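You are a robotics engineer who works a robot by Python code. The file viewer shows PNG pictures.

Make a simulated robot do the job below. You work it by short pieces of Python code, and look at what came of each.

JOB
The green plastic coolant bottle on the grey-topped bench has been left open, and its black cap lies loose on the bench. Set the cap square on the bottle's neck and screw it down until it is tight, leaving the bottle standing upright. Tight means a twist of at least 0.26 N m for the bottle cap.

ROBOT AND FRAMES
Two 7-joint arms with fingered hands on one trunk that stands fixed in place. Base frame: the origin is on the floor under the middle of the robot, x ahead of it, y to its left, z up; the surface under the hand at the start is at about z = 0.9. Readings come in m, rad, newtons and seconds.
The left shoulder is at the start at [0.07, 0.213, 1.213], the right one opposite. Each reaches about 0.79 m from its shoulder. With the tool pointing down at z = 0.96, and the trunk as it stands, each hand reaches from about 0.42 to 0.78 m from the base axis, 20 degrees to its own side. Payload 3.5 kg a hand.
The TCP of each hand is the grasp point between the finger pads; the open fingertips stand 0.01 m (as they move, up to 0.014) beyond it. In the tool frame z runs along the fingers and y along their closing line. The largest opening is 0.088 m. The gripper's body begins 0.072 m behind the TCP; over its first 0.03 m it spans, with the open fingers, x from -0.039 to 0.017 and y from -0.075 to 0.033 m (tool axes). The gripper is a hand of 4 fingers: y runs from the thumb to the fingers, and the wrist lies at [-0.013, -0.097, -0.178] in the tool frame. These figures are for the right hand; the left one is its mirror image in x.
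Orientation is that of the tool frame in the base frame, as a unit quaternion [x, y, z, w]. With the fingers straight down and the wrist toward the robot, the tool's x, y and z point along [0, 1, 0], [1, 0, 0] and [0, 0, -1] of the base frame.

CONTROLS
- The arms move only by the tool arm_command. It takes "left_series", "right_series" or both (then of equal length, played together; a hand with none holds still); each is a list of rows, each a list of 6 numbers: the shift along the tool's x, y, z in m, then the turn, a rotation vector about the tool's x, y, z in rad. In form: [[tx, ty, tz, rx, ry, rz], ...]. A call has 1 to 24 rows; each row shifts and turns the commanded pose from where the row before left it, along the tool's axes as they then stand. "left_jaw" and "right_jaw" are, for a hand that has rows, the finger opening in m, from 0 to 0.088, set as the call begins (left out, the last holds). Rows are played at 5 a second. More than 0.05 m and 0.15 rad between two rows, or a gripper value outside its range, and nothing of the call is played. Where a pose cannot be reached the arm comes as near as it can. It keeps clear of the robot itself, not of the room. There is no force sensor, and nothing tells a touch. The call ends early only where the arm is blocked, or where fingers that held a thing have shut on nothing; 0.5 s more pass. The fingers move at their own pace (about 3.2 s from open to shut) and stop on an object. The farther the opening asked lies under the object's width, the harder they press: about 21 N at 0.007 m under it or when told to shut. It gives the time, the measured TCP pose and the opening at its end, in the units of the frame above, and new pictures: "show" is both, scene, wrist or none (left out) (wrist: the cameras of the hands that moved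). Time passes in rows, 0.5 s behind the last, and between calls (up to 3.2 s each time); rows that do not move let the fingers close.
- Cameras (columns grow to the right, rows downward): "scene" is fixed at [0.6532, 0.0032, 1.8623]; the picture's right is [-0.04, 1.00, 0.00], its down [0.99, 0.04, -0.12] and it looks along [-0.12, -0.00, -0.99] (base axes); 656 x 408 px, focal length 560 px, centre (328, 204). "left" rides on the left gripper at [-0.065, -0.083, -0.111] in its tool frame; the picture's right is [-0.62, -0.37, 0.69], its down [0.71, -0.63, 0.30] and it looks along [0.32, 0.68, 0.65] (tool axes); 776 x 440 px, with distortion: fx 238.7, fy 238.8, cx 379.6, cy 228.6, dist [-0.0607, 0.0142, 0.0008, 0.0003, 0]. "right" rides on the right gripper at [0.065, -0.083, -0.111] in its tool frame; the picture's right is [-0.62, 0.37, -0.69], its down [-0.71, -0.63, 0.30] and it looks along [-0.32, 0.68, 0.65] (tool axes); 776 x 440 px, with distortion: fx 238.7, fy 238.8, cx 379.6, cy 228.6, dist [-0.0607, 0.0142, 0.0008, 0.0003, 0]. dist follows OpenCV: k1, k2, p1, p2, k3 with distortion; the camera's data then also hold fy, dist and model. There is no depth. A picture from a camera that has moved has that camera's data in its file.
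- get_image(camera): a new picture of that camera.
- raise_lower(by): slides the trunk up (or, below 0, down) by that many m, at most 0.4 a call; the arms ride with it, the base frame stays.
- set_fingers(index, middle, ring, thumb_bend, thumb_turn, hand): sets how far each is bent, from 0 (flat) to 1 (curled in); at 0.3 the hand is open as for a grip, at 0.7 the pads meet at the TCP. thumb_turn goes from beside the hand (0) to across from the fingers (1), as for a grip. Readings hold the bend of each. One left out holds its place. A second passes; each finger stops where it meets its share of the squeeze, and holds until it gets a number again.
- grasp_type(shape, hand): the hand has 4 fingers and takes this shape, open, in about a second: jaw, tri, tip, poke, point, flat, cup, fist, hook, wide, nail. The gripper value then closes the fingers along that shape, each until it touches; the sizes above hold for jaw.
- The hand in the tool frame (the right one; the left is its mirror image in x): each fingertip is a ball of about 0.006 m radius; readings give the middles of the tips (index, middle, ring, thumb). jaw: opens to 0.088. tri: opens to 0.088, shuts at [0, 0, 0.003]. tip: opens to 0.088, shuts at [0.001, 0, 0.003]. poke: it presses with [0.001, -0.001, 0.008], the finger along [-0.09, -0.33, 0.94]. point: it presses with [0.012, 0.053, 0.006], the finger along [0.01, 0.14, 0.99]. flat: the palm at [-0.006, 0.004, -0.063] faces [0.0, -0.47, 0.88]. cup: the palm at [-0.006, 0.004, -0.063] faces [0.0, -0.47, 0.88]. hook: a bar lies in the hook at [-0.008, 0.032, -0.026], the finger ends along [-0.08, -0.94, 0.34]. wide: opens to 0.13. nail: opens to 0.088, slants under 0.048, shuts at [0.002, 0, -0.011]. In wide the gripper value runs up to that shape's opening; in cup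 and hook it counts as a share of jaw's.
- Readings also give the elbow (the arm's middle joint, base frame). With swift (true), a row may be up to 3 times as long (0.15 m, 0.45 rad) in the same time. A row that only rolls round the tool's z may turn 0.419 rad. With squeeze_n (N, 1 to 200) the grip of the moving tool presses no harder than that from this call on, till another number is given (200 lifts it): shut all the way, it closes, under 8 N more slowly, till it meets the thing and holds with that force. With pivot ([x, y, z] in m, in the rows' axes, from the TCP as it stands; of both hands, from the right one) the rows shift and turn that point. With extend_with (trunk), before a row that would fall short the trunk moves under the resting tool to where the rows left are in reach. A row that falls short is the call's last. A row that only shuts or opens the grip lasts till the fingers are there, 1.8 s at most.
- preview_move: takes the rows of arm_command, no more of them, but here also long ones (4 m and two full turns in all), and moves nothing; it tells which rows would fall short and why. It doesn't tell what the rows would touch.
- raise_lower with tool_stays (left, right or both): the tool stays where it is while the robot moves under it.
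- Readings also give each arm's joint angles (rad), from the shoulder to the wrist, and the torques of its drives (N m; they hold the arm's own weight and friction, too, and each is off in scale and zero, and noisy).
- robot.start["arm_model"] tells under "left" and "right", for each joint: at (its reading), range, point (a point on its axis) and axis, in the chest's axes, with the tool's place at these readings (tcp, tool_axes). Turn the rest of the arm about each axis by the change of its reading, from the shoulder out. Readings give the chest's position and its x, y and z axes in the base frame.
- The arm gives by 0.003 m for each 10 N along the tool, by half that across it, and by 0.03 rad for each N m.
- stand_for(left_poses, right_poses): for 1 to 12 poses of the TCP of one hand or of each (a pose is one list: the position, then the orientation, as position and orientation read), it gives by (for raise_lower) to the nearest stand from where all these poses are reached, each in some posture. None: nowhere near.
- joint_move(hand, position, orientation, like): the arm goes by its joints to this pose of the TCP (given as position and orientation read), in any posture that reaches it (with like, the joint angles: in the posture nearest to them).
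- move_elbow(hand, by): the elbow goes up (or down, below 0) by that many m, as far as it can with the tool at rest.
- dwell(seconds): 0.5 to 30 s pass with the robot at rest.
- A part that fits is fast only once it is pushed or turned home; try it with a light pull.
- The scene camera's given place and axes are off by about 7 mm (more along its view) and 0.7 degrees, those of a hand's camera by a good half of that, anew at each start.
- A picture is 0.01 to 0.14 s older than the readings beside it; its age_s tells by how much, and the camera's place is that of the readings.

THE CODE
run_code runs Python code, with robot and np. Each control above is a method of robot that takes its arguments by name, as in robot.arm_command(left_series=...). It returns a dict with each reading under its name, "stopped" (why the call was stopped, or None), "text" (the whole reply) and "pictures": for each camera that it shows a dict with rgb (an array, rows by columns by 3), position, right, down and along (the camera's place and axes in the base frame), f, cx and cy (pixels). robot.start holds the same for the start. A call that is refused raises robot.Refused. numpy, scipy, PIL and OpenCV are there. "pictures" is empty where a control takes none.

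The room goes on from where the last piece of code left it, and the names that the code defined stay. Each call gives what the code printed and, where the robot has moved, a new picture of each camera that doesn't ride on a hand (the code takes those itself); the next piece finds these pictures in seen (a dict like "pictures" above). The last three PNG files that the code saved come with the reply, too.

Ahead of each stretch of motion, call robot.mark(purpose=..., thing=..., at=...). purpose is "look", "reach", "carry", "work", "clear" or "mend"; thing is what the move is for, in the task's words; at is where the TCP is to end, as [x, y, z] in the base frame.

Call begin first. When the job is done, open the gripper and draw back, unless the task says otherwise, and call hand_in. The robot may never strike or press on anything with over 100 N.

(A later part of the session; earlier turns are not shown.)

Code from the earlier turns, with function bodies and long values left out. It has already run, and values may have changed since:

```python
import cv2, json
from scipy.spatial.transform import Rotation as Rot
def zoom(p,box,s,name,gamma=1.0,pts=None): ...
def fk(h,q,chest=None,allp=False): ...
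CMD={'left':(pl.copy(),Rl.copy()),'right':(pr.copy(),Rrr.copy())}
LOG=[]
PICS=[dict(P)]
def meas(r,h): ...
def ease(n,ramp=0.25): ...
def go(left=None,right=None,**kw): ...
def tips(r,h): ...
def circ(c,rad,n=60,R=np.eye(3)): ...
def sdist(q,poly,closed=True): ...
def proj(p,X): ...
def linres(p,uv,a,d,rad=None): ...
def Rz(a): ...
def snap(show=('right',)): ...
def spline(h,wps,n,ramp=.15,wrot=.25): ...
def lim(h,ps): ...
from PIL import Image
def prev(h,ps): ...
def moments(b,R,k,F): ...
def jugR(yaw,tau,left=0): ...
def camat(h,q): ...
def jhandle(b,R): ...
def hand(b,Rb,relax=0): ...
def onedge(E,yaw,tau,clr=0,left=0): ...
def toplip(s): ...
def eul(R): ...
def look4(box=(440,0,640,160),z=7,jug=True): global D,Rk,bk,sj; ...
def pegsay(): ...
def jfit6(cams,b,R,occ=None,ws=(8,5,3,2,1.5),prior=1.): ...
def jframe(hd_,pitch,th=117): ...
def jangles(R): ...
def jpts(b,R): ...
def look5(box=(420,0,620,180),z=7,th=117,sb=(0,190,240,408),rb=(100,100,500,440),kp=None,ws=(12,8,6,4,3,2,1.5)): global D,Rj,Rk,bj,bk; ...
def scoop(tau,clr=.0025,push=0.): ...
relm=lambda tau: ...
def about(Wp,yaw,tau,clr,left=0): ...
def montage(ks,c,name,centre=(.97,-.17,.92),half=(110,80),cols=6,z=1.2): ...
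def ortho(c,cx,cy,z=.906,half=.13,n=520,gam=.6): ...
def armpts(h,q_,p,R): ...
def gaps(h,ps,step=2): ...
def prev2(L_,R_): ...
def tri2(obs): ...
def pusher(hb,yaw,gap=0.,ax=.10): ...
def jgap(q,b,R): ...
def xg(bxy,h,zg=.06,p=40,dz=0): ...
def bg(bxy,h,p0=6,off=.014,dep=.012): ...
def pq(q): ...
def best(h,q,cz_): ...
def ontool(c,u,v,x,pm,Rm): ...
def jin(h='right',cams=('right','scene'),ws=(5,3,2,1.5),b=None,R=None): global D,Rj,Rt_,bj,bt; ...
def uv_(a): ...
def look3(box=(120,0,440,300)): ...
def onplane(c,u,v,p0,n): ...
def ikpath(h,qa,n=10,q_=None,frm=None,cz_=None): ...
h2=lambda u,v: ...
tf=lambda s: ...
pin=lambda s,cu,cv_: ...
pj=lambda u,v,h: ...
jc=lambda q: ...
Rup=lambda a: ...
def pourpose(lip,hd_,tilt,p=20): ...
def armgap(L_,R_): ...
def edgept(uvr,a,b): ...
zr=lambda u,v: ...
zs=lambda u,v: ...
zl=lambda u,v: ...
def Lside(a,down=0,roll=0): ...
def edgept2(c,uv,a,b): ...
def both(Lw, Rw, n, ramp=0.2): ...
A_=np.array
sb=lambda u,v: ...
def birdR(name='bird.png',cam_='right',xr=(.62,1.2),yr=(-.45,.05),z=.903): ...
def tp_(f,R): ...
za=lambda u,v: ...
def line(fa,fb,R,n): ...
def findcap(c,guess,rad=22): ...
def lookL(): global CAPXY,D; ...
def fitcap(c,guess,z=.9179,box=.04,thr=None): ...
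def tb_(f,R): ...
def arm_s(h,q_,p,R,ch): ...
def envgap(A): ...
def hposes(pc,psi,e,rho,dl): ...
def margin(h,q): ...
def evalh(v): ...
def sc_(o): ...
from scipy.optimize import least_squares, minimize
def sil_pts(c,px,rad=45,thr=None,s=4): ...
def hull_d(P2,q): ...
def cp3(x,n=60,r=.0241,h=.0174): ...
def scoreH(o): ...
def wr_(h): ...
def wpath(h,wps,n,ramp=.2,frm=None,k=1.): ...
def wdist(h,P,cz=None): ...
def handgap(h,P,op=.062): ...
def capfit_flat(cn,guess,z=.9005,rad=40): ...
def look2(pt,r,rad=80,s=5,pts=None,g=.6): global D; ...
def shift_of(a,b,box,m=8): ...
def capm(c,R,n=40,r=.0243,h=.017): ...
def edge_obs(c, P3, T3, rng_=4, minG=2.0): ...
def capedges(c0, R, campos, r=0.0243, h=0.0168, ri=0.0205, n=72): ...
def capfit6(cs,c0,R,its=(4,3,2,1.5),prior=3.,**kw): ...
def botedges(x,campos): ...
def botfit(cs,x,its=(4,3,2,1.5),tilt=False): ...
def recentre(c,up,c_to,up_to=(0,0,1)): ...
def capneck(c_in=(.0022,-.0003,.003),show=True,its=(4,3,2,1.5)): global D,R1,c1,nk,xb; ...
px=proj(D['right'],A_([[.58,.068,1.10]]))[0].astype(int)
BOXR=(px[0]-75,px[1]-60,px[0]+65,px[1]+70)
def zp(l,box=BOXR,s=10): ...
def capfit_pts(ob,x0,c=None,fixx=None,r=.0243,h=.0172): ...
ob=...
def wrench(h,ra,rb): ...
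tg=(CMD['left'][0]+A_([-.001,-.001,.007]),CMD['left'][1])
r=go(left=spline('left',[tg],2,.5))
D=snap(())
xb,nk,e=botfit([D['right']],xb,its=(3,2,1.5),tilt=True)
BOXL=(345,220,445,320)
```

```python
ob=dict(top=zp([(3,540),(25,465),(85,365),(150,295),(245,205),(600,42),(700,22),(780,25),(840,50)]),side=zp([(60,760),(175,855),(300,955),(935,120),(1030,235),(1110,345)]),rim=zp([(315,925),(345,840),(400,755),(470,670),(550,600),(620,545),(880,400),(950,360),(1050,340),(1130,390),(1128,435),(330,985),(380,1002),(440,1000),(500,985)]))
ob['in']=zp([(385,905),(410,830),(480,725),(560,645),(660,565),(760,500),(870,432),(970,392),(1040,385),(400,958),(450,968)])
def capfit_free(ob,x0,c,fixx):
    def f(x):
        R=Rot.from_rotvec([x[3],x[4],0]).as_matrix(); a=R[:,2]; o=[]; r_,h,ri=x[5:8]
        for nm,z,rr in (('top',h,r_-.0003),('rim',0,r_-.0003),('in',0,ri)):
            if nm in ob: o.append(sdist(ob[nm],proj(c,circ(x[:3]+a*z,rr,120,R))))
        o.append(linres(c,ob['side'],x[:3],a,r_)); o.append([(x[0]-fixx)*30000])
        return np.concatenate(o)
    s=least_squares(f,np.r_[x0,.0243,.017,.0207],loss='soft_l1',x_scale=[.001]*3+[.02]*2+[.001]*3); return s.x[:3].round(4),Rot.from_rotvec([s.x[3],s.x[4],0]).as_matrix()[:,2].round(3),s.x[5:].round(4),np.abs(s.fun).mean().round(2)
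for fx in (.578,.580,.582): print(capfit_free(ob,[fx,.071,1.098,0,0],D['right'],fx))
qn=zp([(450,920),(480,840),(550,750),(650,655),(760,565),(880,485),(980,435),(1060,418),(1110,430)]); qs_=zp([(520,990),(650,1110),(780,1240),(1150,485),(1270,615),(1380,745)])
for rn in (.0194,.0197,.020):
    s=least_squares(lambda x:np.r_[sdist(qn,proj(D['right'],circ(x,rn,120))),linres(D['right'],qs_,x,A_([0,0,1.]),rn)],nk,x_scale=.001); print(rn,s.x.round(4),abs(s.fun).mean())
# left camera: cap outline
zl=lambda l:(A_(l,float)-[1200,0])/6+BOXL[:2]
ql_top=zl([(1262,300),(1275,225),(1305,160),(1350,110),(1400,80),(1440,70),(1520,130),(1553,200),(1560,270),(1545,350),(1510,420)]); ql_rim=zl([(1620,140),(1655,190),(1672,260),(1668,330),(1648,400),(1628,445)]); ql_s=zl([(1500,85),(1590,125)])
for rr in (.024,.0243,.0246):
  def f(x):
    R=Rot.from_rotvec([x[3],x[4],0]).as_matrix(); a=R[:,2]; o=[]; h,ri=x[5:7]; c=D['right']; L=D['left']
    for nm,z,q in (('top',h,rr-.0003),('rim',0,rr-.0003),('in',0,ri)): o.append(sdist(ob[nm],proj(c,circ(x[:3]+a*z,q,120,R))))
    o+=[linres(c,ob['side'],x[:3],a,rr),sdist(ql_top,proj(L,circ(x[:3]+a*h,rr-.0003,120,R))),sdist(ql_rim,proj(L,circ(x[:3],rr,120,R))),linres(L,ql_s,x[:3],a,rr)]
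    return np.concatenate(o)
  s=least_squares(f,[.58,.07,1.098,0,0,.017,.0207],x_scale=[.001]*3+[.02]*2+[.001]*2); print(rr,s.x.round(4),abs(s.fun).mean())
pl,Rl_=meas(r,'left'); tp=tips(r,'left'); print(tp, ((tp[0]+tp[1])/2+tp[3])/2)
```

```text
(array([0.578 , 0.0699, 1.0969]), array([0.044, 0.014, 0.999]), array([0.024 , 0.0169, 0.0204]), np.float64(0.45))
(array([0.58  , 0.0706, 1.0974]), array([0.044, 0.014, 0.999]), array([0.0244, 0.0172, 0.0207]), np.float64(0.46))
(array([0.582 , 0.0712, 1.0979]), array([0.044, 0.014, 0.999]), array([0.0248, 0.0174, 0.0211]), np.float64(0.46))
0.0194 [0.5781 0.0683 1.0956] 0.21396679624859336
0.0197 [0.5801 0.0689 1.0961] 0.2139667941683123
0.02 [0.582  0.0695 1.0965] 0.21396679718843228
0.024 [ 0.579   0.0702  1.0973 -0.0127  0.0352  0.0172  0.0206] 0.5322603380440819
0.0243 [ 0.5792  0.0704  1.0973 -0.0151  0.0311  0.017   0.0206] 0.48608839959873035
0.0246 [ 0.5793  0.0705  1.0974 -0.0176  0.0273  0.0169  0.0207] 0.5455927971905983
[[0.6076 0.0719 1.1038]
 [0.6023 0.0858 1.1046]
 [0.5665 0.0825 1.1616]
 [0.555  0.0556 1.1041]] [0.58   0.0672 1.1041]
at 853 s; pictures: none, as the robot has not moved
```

```python
def hidden(P,cp,r_):
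    # by the left fingers or by the neck
    pl,Rl_=meas(r_,'left'); tp=tips(r_,'left'); s=np.linspace(.5,.985,60); X=cp+(P-cp)[:,None,:]*s[None,:,None]; m=np.zeros(len(P),bool)
    for k in (0,1,3):
        d=X-tp[k]; t=np.clip(d@(-Rl_[:,2]),0,.04); m|=(np.linalg.norm(d+t[...,None]*Rl_[:,2],axis=2)<.0092).any(1)
    m|=((np.hypot(X[...,0]-nk[0],X[...,1]-nk[1])<.0203)&(X[...,2]<nk[2]+.0006)).any(1)
    return m
def captrack(x0,its=(5,3,2,1.5),useL=True,rr=.0243,h=.017,ri=.0206):
    x=A_(x0,float); a=np.linspace(0,2*np.pi,90,endpoint=False); U=np.c_[np.cos(a),np.sin(a),0*a]; Tn=np.c_[-np.sin(a),np.cos(a),0*a]
    for rg in its:
        R=Rot.from_rotvec([x[3],x[4],0]).as_matrix(); ob=[]
        for cn in ('right','left')[:1+useL]:
            c=D[cn]; v=(c['position']-x[:3])@R; face=(U@v)>rr*1.5; P=[];T=[]
            if cn=='right': P+=[((rr-.0003)*U+[0,0,h])[face],(rr-.0003)*U,ri*U]; T+=[Tn[face],Tn,Tn]
            else: P+=[(rr-.0003)*U+[0,0,h],(rr*U)[face]]; T+=[Tn,Tn[face]]
            for sg in (1,-1):
                b=np.arctan2(v[1],v[0])+sg*np.arccos(rr/np.hypot(*v[:2])); zz=np.linspace(.002,h-.002,10); P.append(np.c_[rr*np.cos(b)+0*zz,rr*np.sin(b)+0*zz,zz]); T.append(np.tile([0,0,1.],(10,1)))
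            P=np.vstack(P);T=np.vstack(T); Pw=x[:3]+P@R.T; vis=~hidden(Pw,c['position'],LOG[-1])
            if cn=='left': uv=proj(c,Pw); vis&=(uv[:,1]<288)&~((uv[:,0]<366)&(uv[:,1]>268))
            q,nn,ok=edge_obs(c,Pw[vis],T[vis]@R.T,rg); ob.append((c,P[vis][ok],q[ok],nn[ok],1 if cn=='right' else .5))
        def f(y):
            Rn=Rot.from_rotvec([y[3],y[4],0]).as_matrix()
            return np.concatenate([w*((proj(c,y[:3]+P@Rn.T)-q)*nn).sum(1) for c,P,q,nn,w in ob])
        s=least_squares(f,x,loss='cauchy',f_scale=.7,x_scale=[.001]*3+[.03]*2); x=s.x
    R=Rot.from_rotvec([x[3],x[4],0]).as_matrix()
    o=[zoom(D['right'],BOXR,7,None,.5,proj(D['right'],x[:3]+ob[0][1]@R.T)[::2])]
    o.append(cv2.resize(zoom(D['left'],BOXL,9,None,.55,proj(D['left'],x[:3]+ob[-1][1]@R.T)[::2]),(910,910)))
    Image.fromarray(np.hstack(o)).save('z.png')
    d=x[:3]-nk; print('rim',x[:3].round(4),'up',R[:,2].round(3),'to neck mm',(d*1e3).round(1),'lateral %.1f along %.1f'%(d[:2]@[-310,950],d[:2]@[950,310]),'res',np.median(abs(s.fun)).round(2))
    return x
xc=captrack([.5792,.0704,1.0973,-.015,.035])
def step_cap(tg,n=2,guess=None,**kw):
    global D,xb,nk,xc,r
    pa,Ra=meas(LOG[-1],'left')
    r=go(left=spline('left',[tg],n,.5),**kw); pb,Rb_=meas(r,'left'); dR=Rb_@Ra.T
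    D=snap(()); xb,nk,e=botfit([D['right']],xb,its=(3,2,1.5),tilt=True); print('neck',nk,'tilt',xb[3:],e)
    up=dR@Rot.from_rotvec([xc[3],xc[4],0]).as_matrix()[:,2]
    xc=captrack(np.r_[pb+dR@(xc[:3]-pa),-up[1],up[0]])
    print('force',wrench('left',FREE,r)[0])
FREE=LOG[-3]; SHOW=['left']
step_cap(recentre(A_([.5795,.0705,1.0973]),[.038,.014,1],[.5801,.0689,1.0970],[.002,0,1]))
```

```text
rim [0.5787 0.0701 1.097 ] up [0.037 0.014 0.999] to neck mm [-1.5  1.1  1.2] lateral 1.5 along -1.1 res 0.24
t 853.6 stopped None chest [0.004, -0.0014, 1.197]
left [0.579  0.0647 1.1086] err mm [-0.1 -0.1  0.9] rot [ 0.0047  0.0012 -0.0015] w 0.0421 bend [0.51, 0.5, 1.0, 0.51, 1.0]
   tips [[-0.0078, 0.0267, 0.0033], [0.0069, 0.0282, 0.0044], [0.0211, -0.004, -0.0546], [-0.0001, -0.0272, 0.0029]]
   q [2.449, -0.15, 0.698, 1.487, 0.998, -0.298, 0.347] tau [11.99, 3.52, 1.97, -4.78, 0.39, 0.51, 0.14]
neck [0.5804 0.0692 1.0956] tilt [-0.0007  0.0056] 0.17
rim [0.5797 0.0669 1.0969] up [0.02  0.012 1.   ] to neck mm [-0.7 -2.3  1.3] lateral -2.0 along -1.4 res 0.37
force [-2.75 -0.15 -1.56  0.23 -0.8   0.04]
at 854 s; pictures: scene, z.png
```

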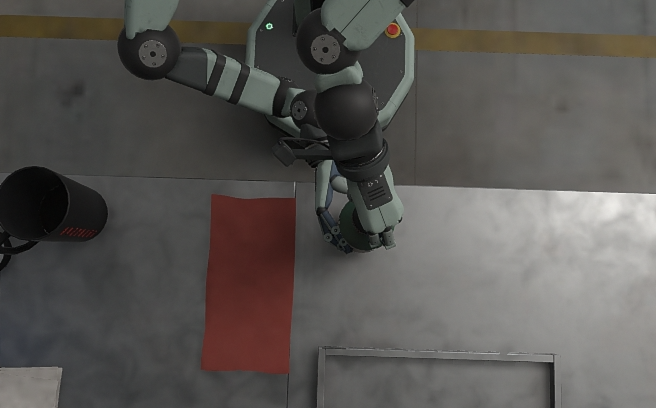

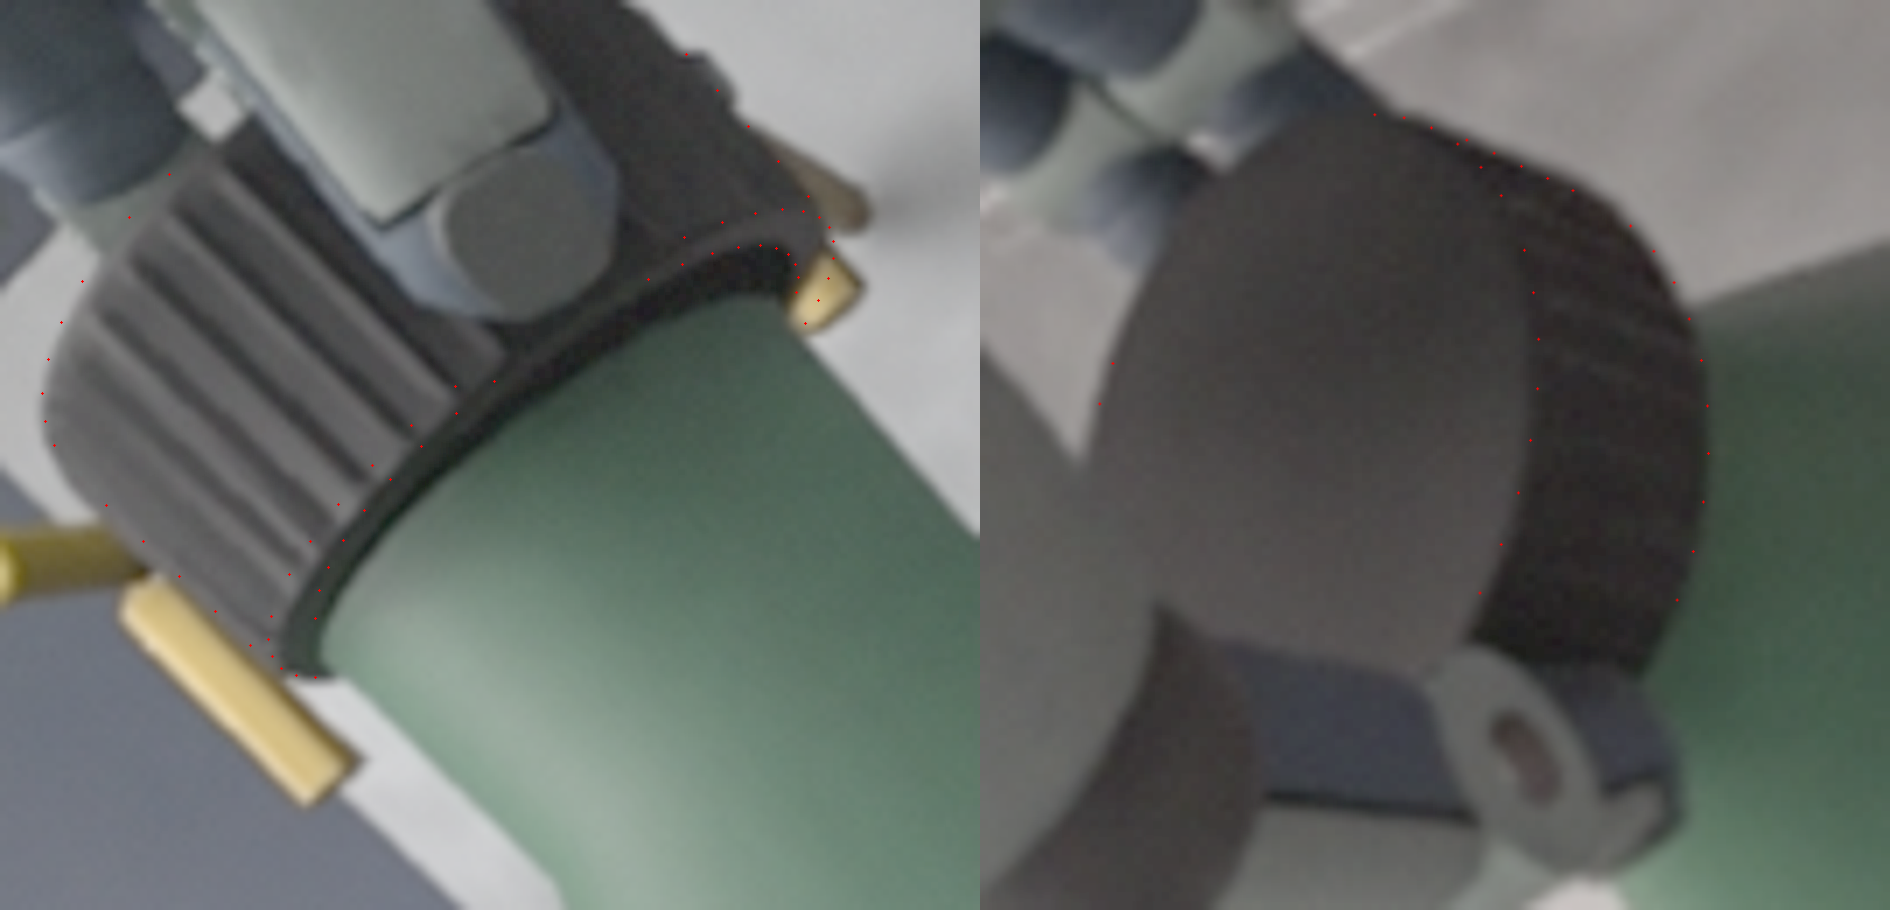

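```python
step_cap((CMD['left'][0]+A_([.0007,.0016,-.0035]),CMD['left'][1]),n=3)
```

```text
t 854.5 stopped None chest [0.0041, -0.0012, 1.197]
left [0.5803 0.0663 1.1035] err mm [ 0.5 -0.1 -0.7] rot [ 0.003   0.0023 -0.0015] w 0.0419 bend [0.51, 0.5, 1.0, 0.51, 1.0]
   tips [[-0.0078, 0.0267, 0.0033], [0.0069, 0.0282, 0.0044], [0.0211, -0.004, -0.0546], [0.0008, -0.0281, 0.0035]]
   q [2.443, -0.145, 0.695, 1.496, 0.995, -0.288, 0.353] tau [11.35, 4.1, 1.95, -5.47, 0.24, 0.53, 0.07]
neck [0.5816 0.0698 1.0949] tilt [-0.0023  0.0133] 0.33
rim [0.5793 0.0693 1.0926] up [-0.016  0.026  1.   ] to neck mm [-2.3 -0.5 -2.3] lateral 0.2 along -2.4 res 0.24
force [ 1.06 -0.74 -1.33  0.31 -0.12  0.15]
at 855 s; pictures: scene, z.png
```

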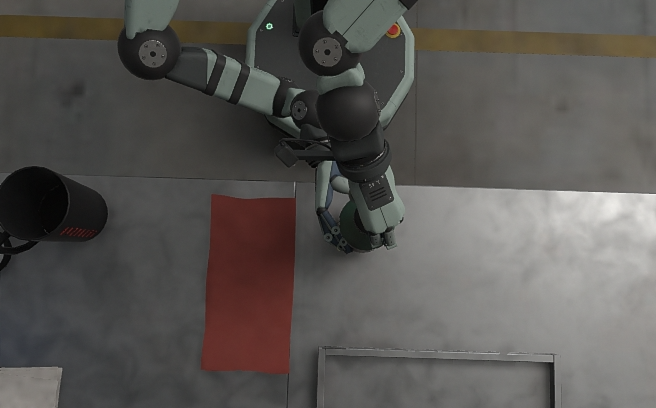

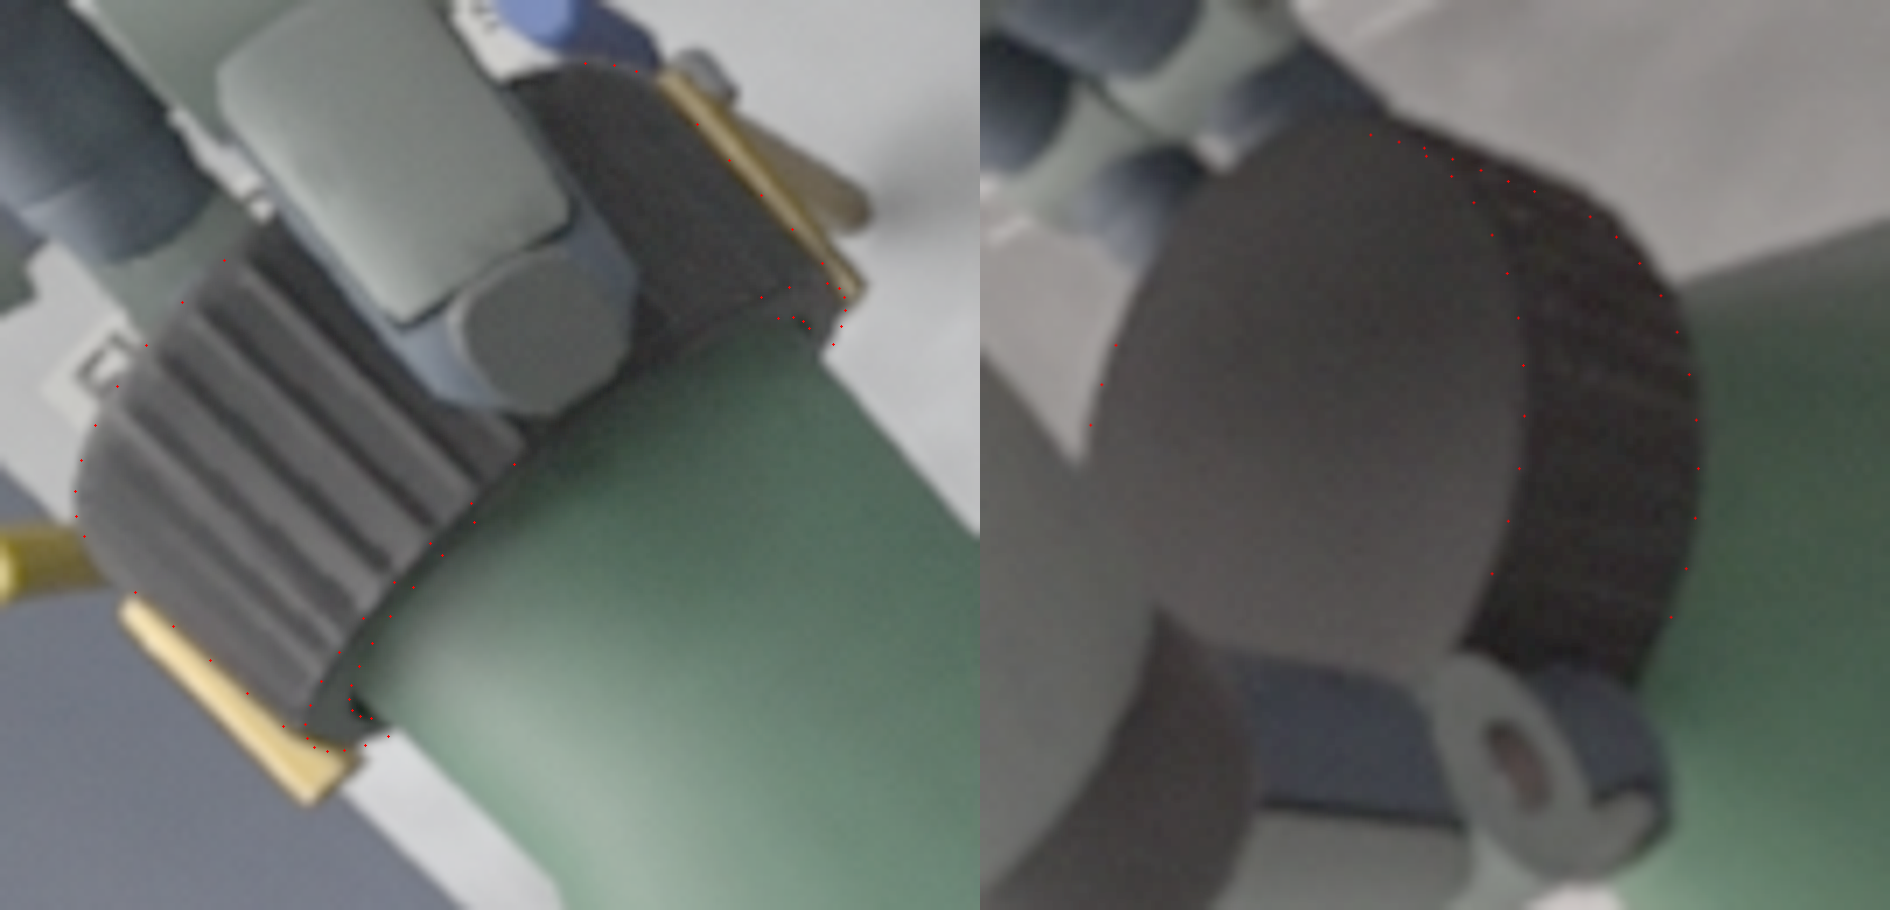

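```python
botedges0=botedges
def botedges(x,campos):
    P,T=botedges0(x,campos); m=P[:,2]<.1805; return P[m],T[m]
NK=A_([.5802,.069,1.0958]); xb=A_([.5795,.069,.9018,0,.003])
step_cap((CMD['left'][0]+A_([.0002,0,-.004]),CMD['left'][1]),n=3)
```

```text
t 855.4 stopped None chest [0.004, -0.0012, 1.197]
left [0.5798 0.0667 1.1013] err mm [-0.2  0.3  1.1] rot [ 0.003   0.0023 -0.0015] w 0.0419 bend [0.51, 0.5, 1.0, 0.51, 1.0]
   tips [[-0.0078, 0.0267, 0.0033], [0.0069, 0.0282, 0.0044], [0.0211, -0.004, -0.0546], [0.0008, -0.0281, 0.0035]]
   q [2.435, -0.147, 0.693, 1.496, 0.991, -0.279, 0.358] tau [11.1, 3.94, 1.69, -5.01, 0.23, 0.61, 0.07]
neck [0.5804 0.0694 1.0957] tilt [-0.0017  0.0074] 0.14
rim [0.5798 0.0689 1.0892] up [-0.017  0.019  1.   ] to neck mm [-0.6 -0.5 -6.5] lateral -0.2 along -0.7 res 0.24
force [ 0.19  0.14 -2.77  0.19 -0.49 -0.02]
at 855 s; pictures: scene, z.png
```

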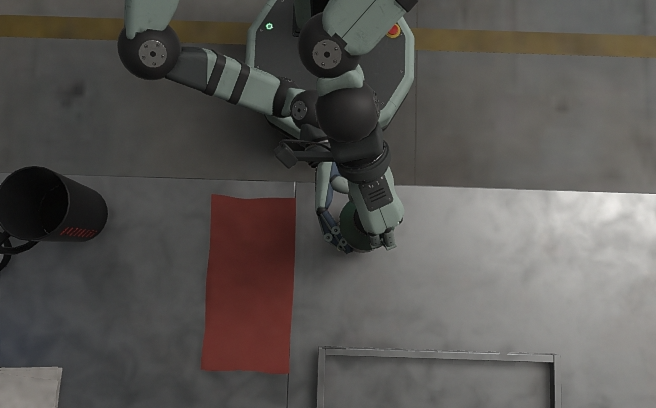

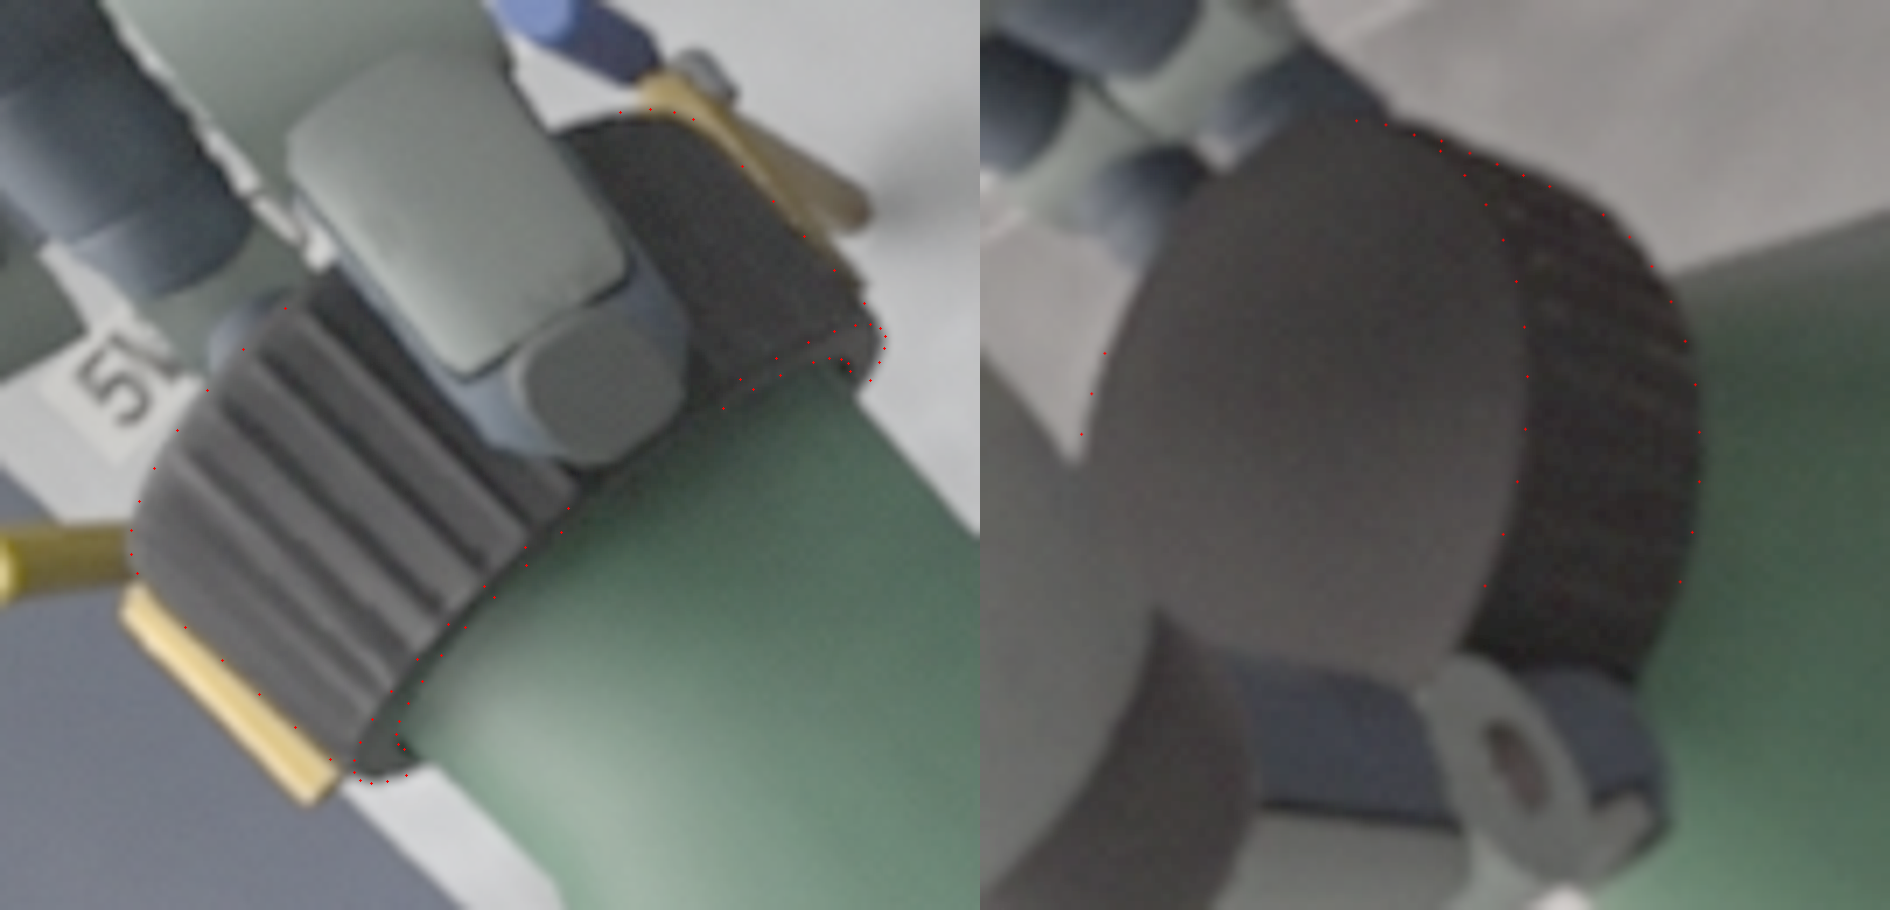

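```python
step_cap(recentre(xc[:3],[-.012,.014,1],xc[:3]+[.0003,.0002,-.006]),n=3)
```

```text
t 856.4 stopped None chest [0.0037, -0.0012, 1.197]
left [0.5814 0.0665 1.0933] err mm [ 0.9  0.1 -0.9] rot [-0.003  -0.0006 -0.001 ] w 0.0419 bend [0.52, 0.5, 1.0, 0.5, 1.0]
   tips [[-0.0072, 0.0261, 0.0031], [0.0069, 0.0282, 0.0044], [0.0211, -0.004, -0.0546], [0.0014, -0.0288, 0.0037]]
   q [2.421, -0.157, 0.686, 1.485, 0.993, -0.284, 0.353] tau [11.28, 4.1, 1.6, -5.01, 0.15, 0.69, 0.15]
neck [0.5811 0.0698 1.0955] tilt [-0.0016  0.0087] 0.18
rim [0.5805 0.0693 1.0835] up [-0.071  0.005  0.997] to neck mm [ -0.6  -0.5 -12. ] lateral -0.3 along -0.7 res 0.43
force [-0.15  0.8  -2.95 -0.06 -0.66 -0.15]
at 856 s; pictures: scene, z.png
```

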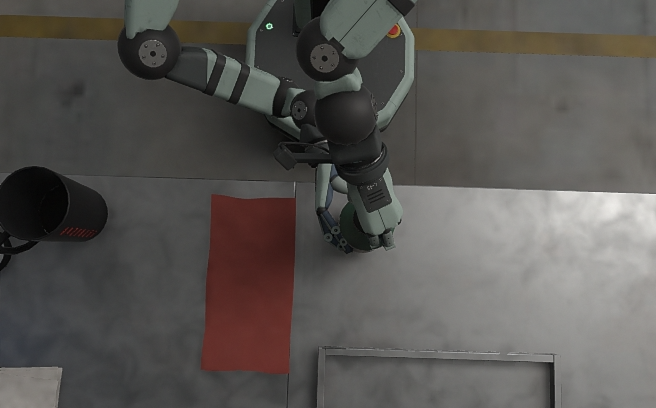

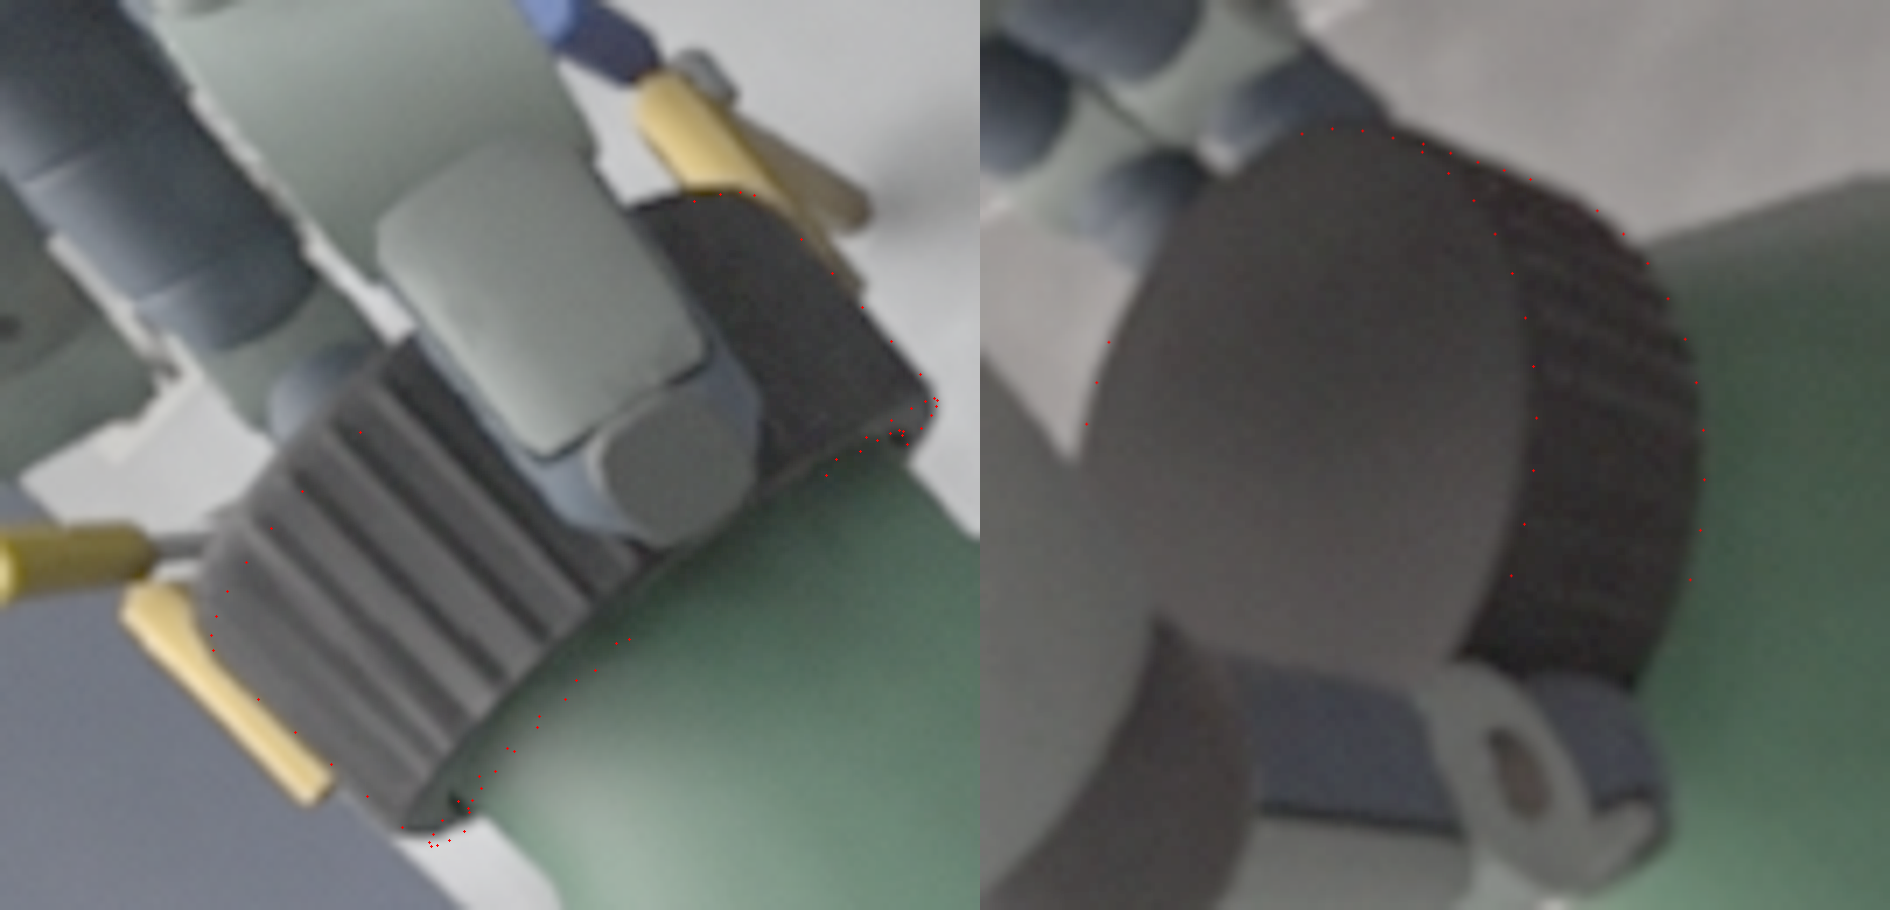

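```python
xc=captrack([.5803,.0692,1.0848,0,0],its=(3,2,1.5))
tg=(CMD['left'][0]+A_([0,0,-.003]),CMD['left'][1])
r=go(left=spline('left',[tg],2,.5)); Dp=D; D=snap(())
for z in (1.082,1.0835,1.085): xc=captrack([.5803,.0692,z,0,0],its=(3,2,1.5))
print('force',wrench('left',FREE,r)[0])
Image.fromarray(np.hstack([zoom(d['right'],(180,90,320,220),7,None,.5) for d in (Dp,D)])).save('z.png')
```

```text
rim [0.5796 0.0694 1.0838] up [ 0.01  -0.002  1.   ] to neck mm [ -1.5  -0.4 -11.7] lateral 0.1 along -1.5 res 0.29
t 857.1 stopped None chest [0.0038, -0.0002, 1.1973]
left [0.5811 0.0661 1.0933] err mm [ 0.6 -0.3  2.1] rot [-0.003  -0.0006  0.0017] w 0.0418 bend [0.52, 0.5, 1.0, 0.5, 1.0]
   tips [[-0.0072, 0.0261, 0.0031], [0.0071, 0.0271, 0.0046], [0.0211, -0.004, -0.0546], [0.0014, -0.0288, 0.0037]]
   q [2.419, -0.157, 0.686, 1.487, 0.991, -0.279, 0.356] tau [9.26, 3.51, 1.7, -3.71, 0.13, 0.36, 0.15]
rim [0.5795 0.0692 1.083 ] up [-0.058 -0.026  0.998] to neck mm [ -1.6  -0.6 -12.5] lateral -0.1 along -1.7 res 0.48
rim [0.5784 0.0688 1.0834] up [ 0.014 -0.006  1.   ] to neck mm [ -2.7  -1.  -12.1] lateral -0.1 along -2.8 res 0.3
rim [0.5784 0.0688 1.0835] up [ 0.011 -0.007  1.   ] to neck mm [ -2.7  -1.  -12. ] lateral -0.1 along -2.9 res 0.32
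force [-1.65  0.6  -7.01  0.12 -1.01 -0.08]
at 857 s; pictures: scene, z.png
```

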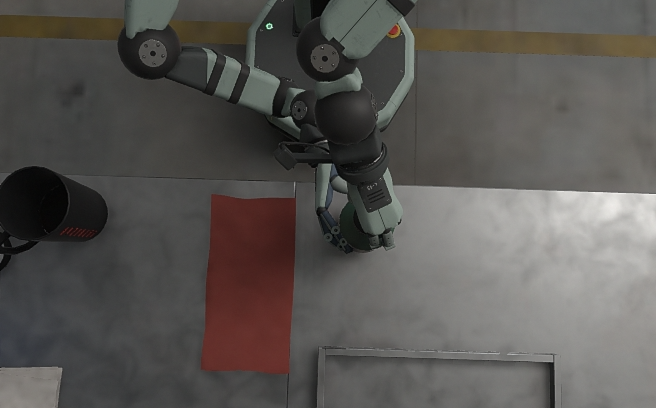

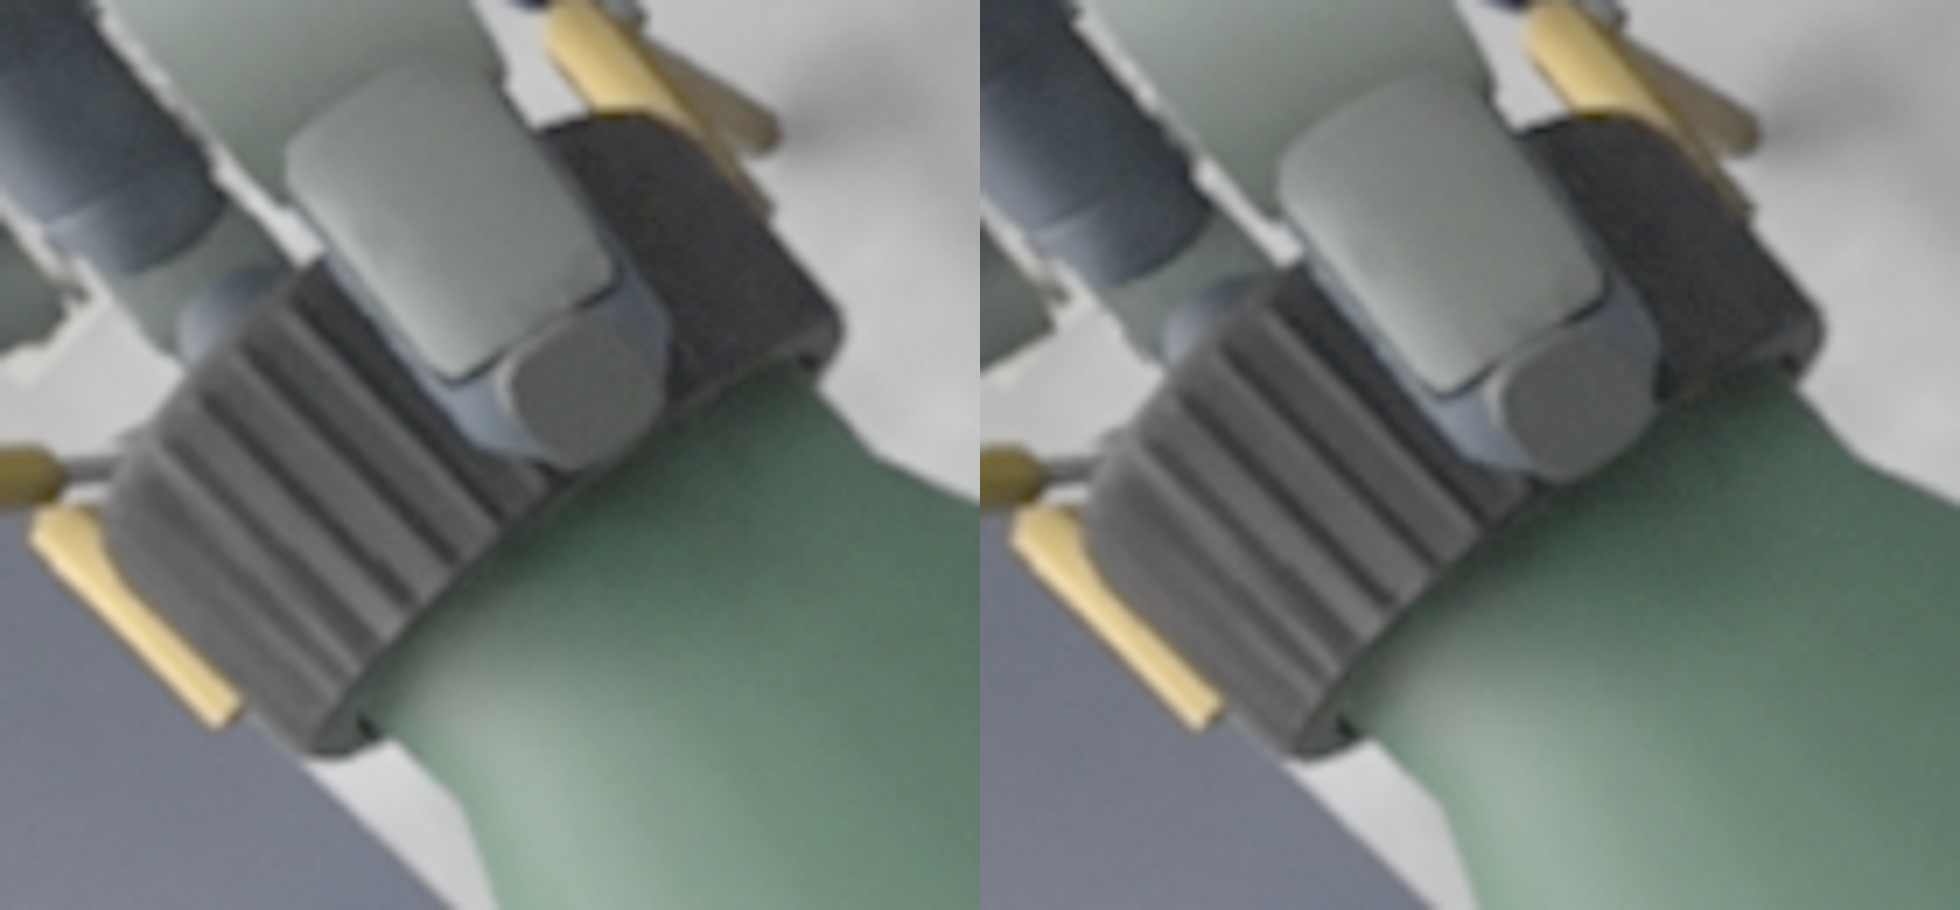

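```python
def turn_ps(deg,axis,dz=0,n=None,ramp=.15):
    p0,Ra=CMD['left']; n=n or int(np.ceil(abs(np.radians(deg))/.145/(1-ramp))); ax=np.r_[axis[:2],p0[2]]
    return [(ax+Rz(-deg*s)@(p0-ax)+[0,0,dz*s],Rz(-deg*s)@Ra) for s in ease(n,ramp)]
AX=CMD['left'][0]+CMD['left'][1]@A_([.002,-.0005,.002])+A_([.0003,0,0]); print(AX,CMD['left'][1][:,2])
ps=turn_ps(120,AX,0.)
t=prev('left',ps); print(len(ps),lim('left',ps),t,gaps('left',ps))
assert t.startswith('every')
robot.mark(purpose='work',thing='black cap',at=[float(x) for x in ps[-1][0].round(4)])
SHOW=['left','right']; D_seat=D
r=go(left=ps)
def after(z0=None):
    global D,Dp,xc
    Dp=D; D=snap(())
    xc=captrack([.5803,.0692,xc[2] if z0 is None else z0,0,0],its=(4,3,2,1.5),useL=False)
    print('force',wrench('left',FREE,r)[0])
    print('label shift',shift_of(D_seat['right']['rgb'],D['right']['rgb'],(368,355,425,390),12))
    Image.fromarray(np.vstack([np.hstack([zoom(d['right'],(180,90,320,220),6,None,.5) for d in (Dp,D)]),np.hstack([zoom(d['left'],(330,210,470,340),6,None,.5) for d in (Dp,D)])])).save('z.png')
after(1.083)
```

```text
[0.5795 0.0681 1.0892] [ 0.0409  0.0619 -0.9972]
17 (np.float64(0.0), np.float64(0.144)) every row is in reach
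 ('bottle 0.020 black 0.340 table 0.214 ikerr -0.000', array([ 2.17,  0.28,  0.56,  1.16, -0.2 , -1.05, -1.37]))
t 861.0 stopped None chest [0.0033, 0.0007, 1.1976]
left [0.5778 0.0696 1.0914] err mm [0.2 1.5 0.2] rot [-0.0009 -0.0024  0.0041] w 0.0418 bend [0.51, 0.5, 1.0, 0.51, 1.0]
   tips [[-0.0075, 0.0257, 0.0037], [0.0082, 0.028, 0.0041], [0.0211, -0.004, -0.0546], [0.0001, -0.0276, 0.0023]]
   q [2.173, 0.276, 0.536, 1.166, -0.241, -1.037, -1.342] tau [13.09, -1.1, 3.71, -4.39, -0.5, 0.63, -0.02]
right [0.5799 0.0673 0.9955] err mm [-0.  -0.5 -3.5] rot [-0.0044 -0.0007 -0.0067] w 0.0852 bend [0.31, 0.35, 0.36, 0.33, 0.98]
   tips [[0.0059, 0.0484, 0.0031], [-0.0083, 0.0441, 0.004], [-0.0229, 0.0433, 0.0004], [-0.0009, -0.0476, 0.0021]]
   q [1.129, 0.267, 1.164, 1.587, -1.091, 0.855, -0.702] tau [11.84, -1.57, 5.43, 2.22, -0.4, -0.84, 0.0]
rim [0.5793 0.071  1.0814] up [0.026 0.011 1.   ] to neck mm [ -1.8   1.2 -14.1] lateral 1.7 along -1.3 res 0.3
force [-1.3  -9.97  0.43  1.74 -0.51  0.13]
label shift (array([-0.4,  0. ]), 0.989)
at 861 s; pictures: scene, z.png
```

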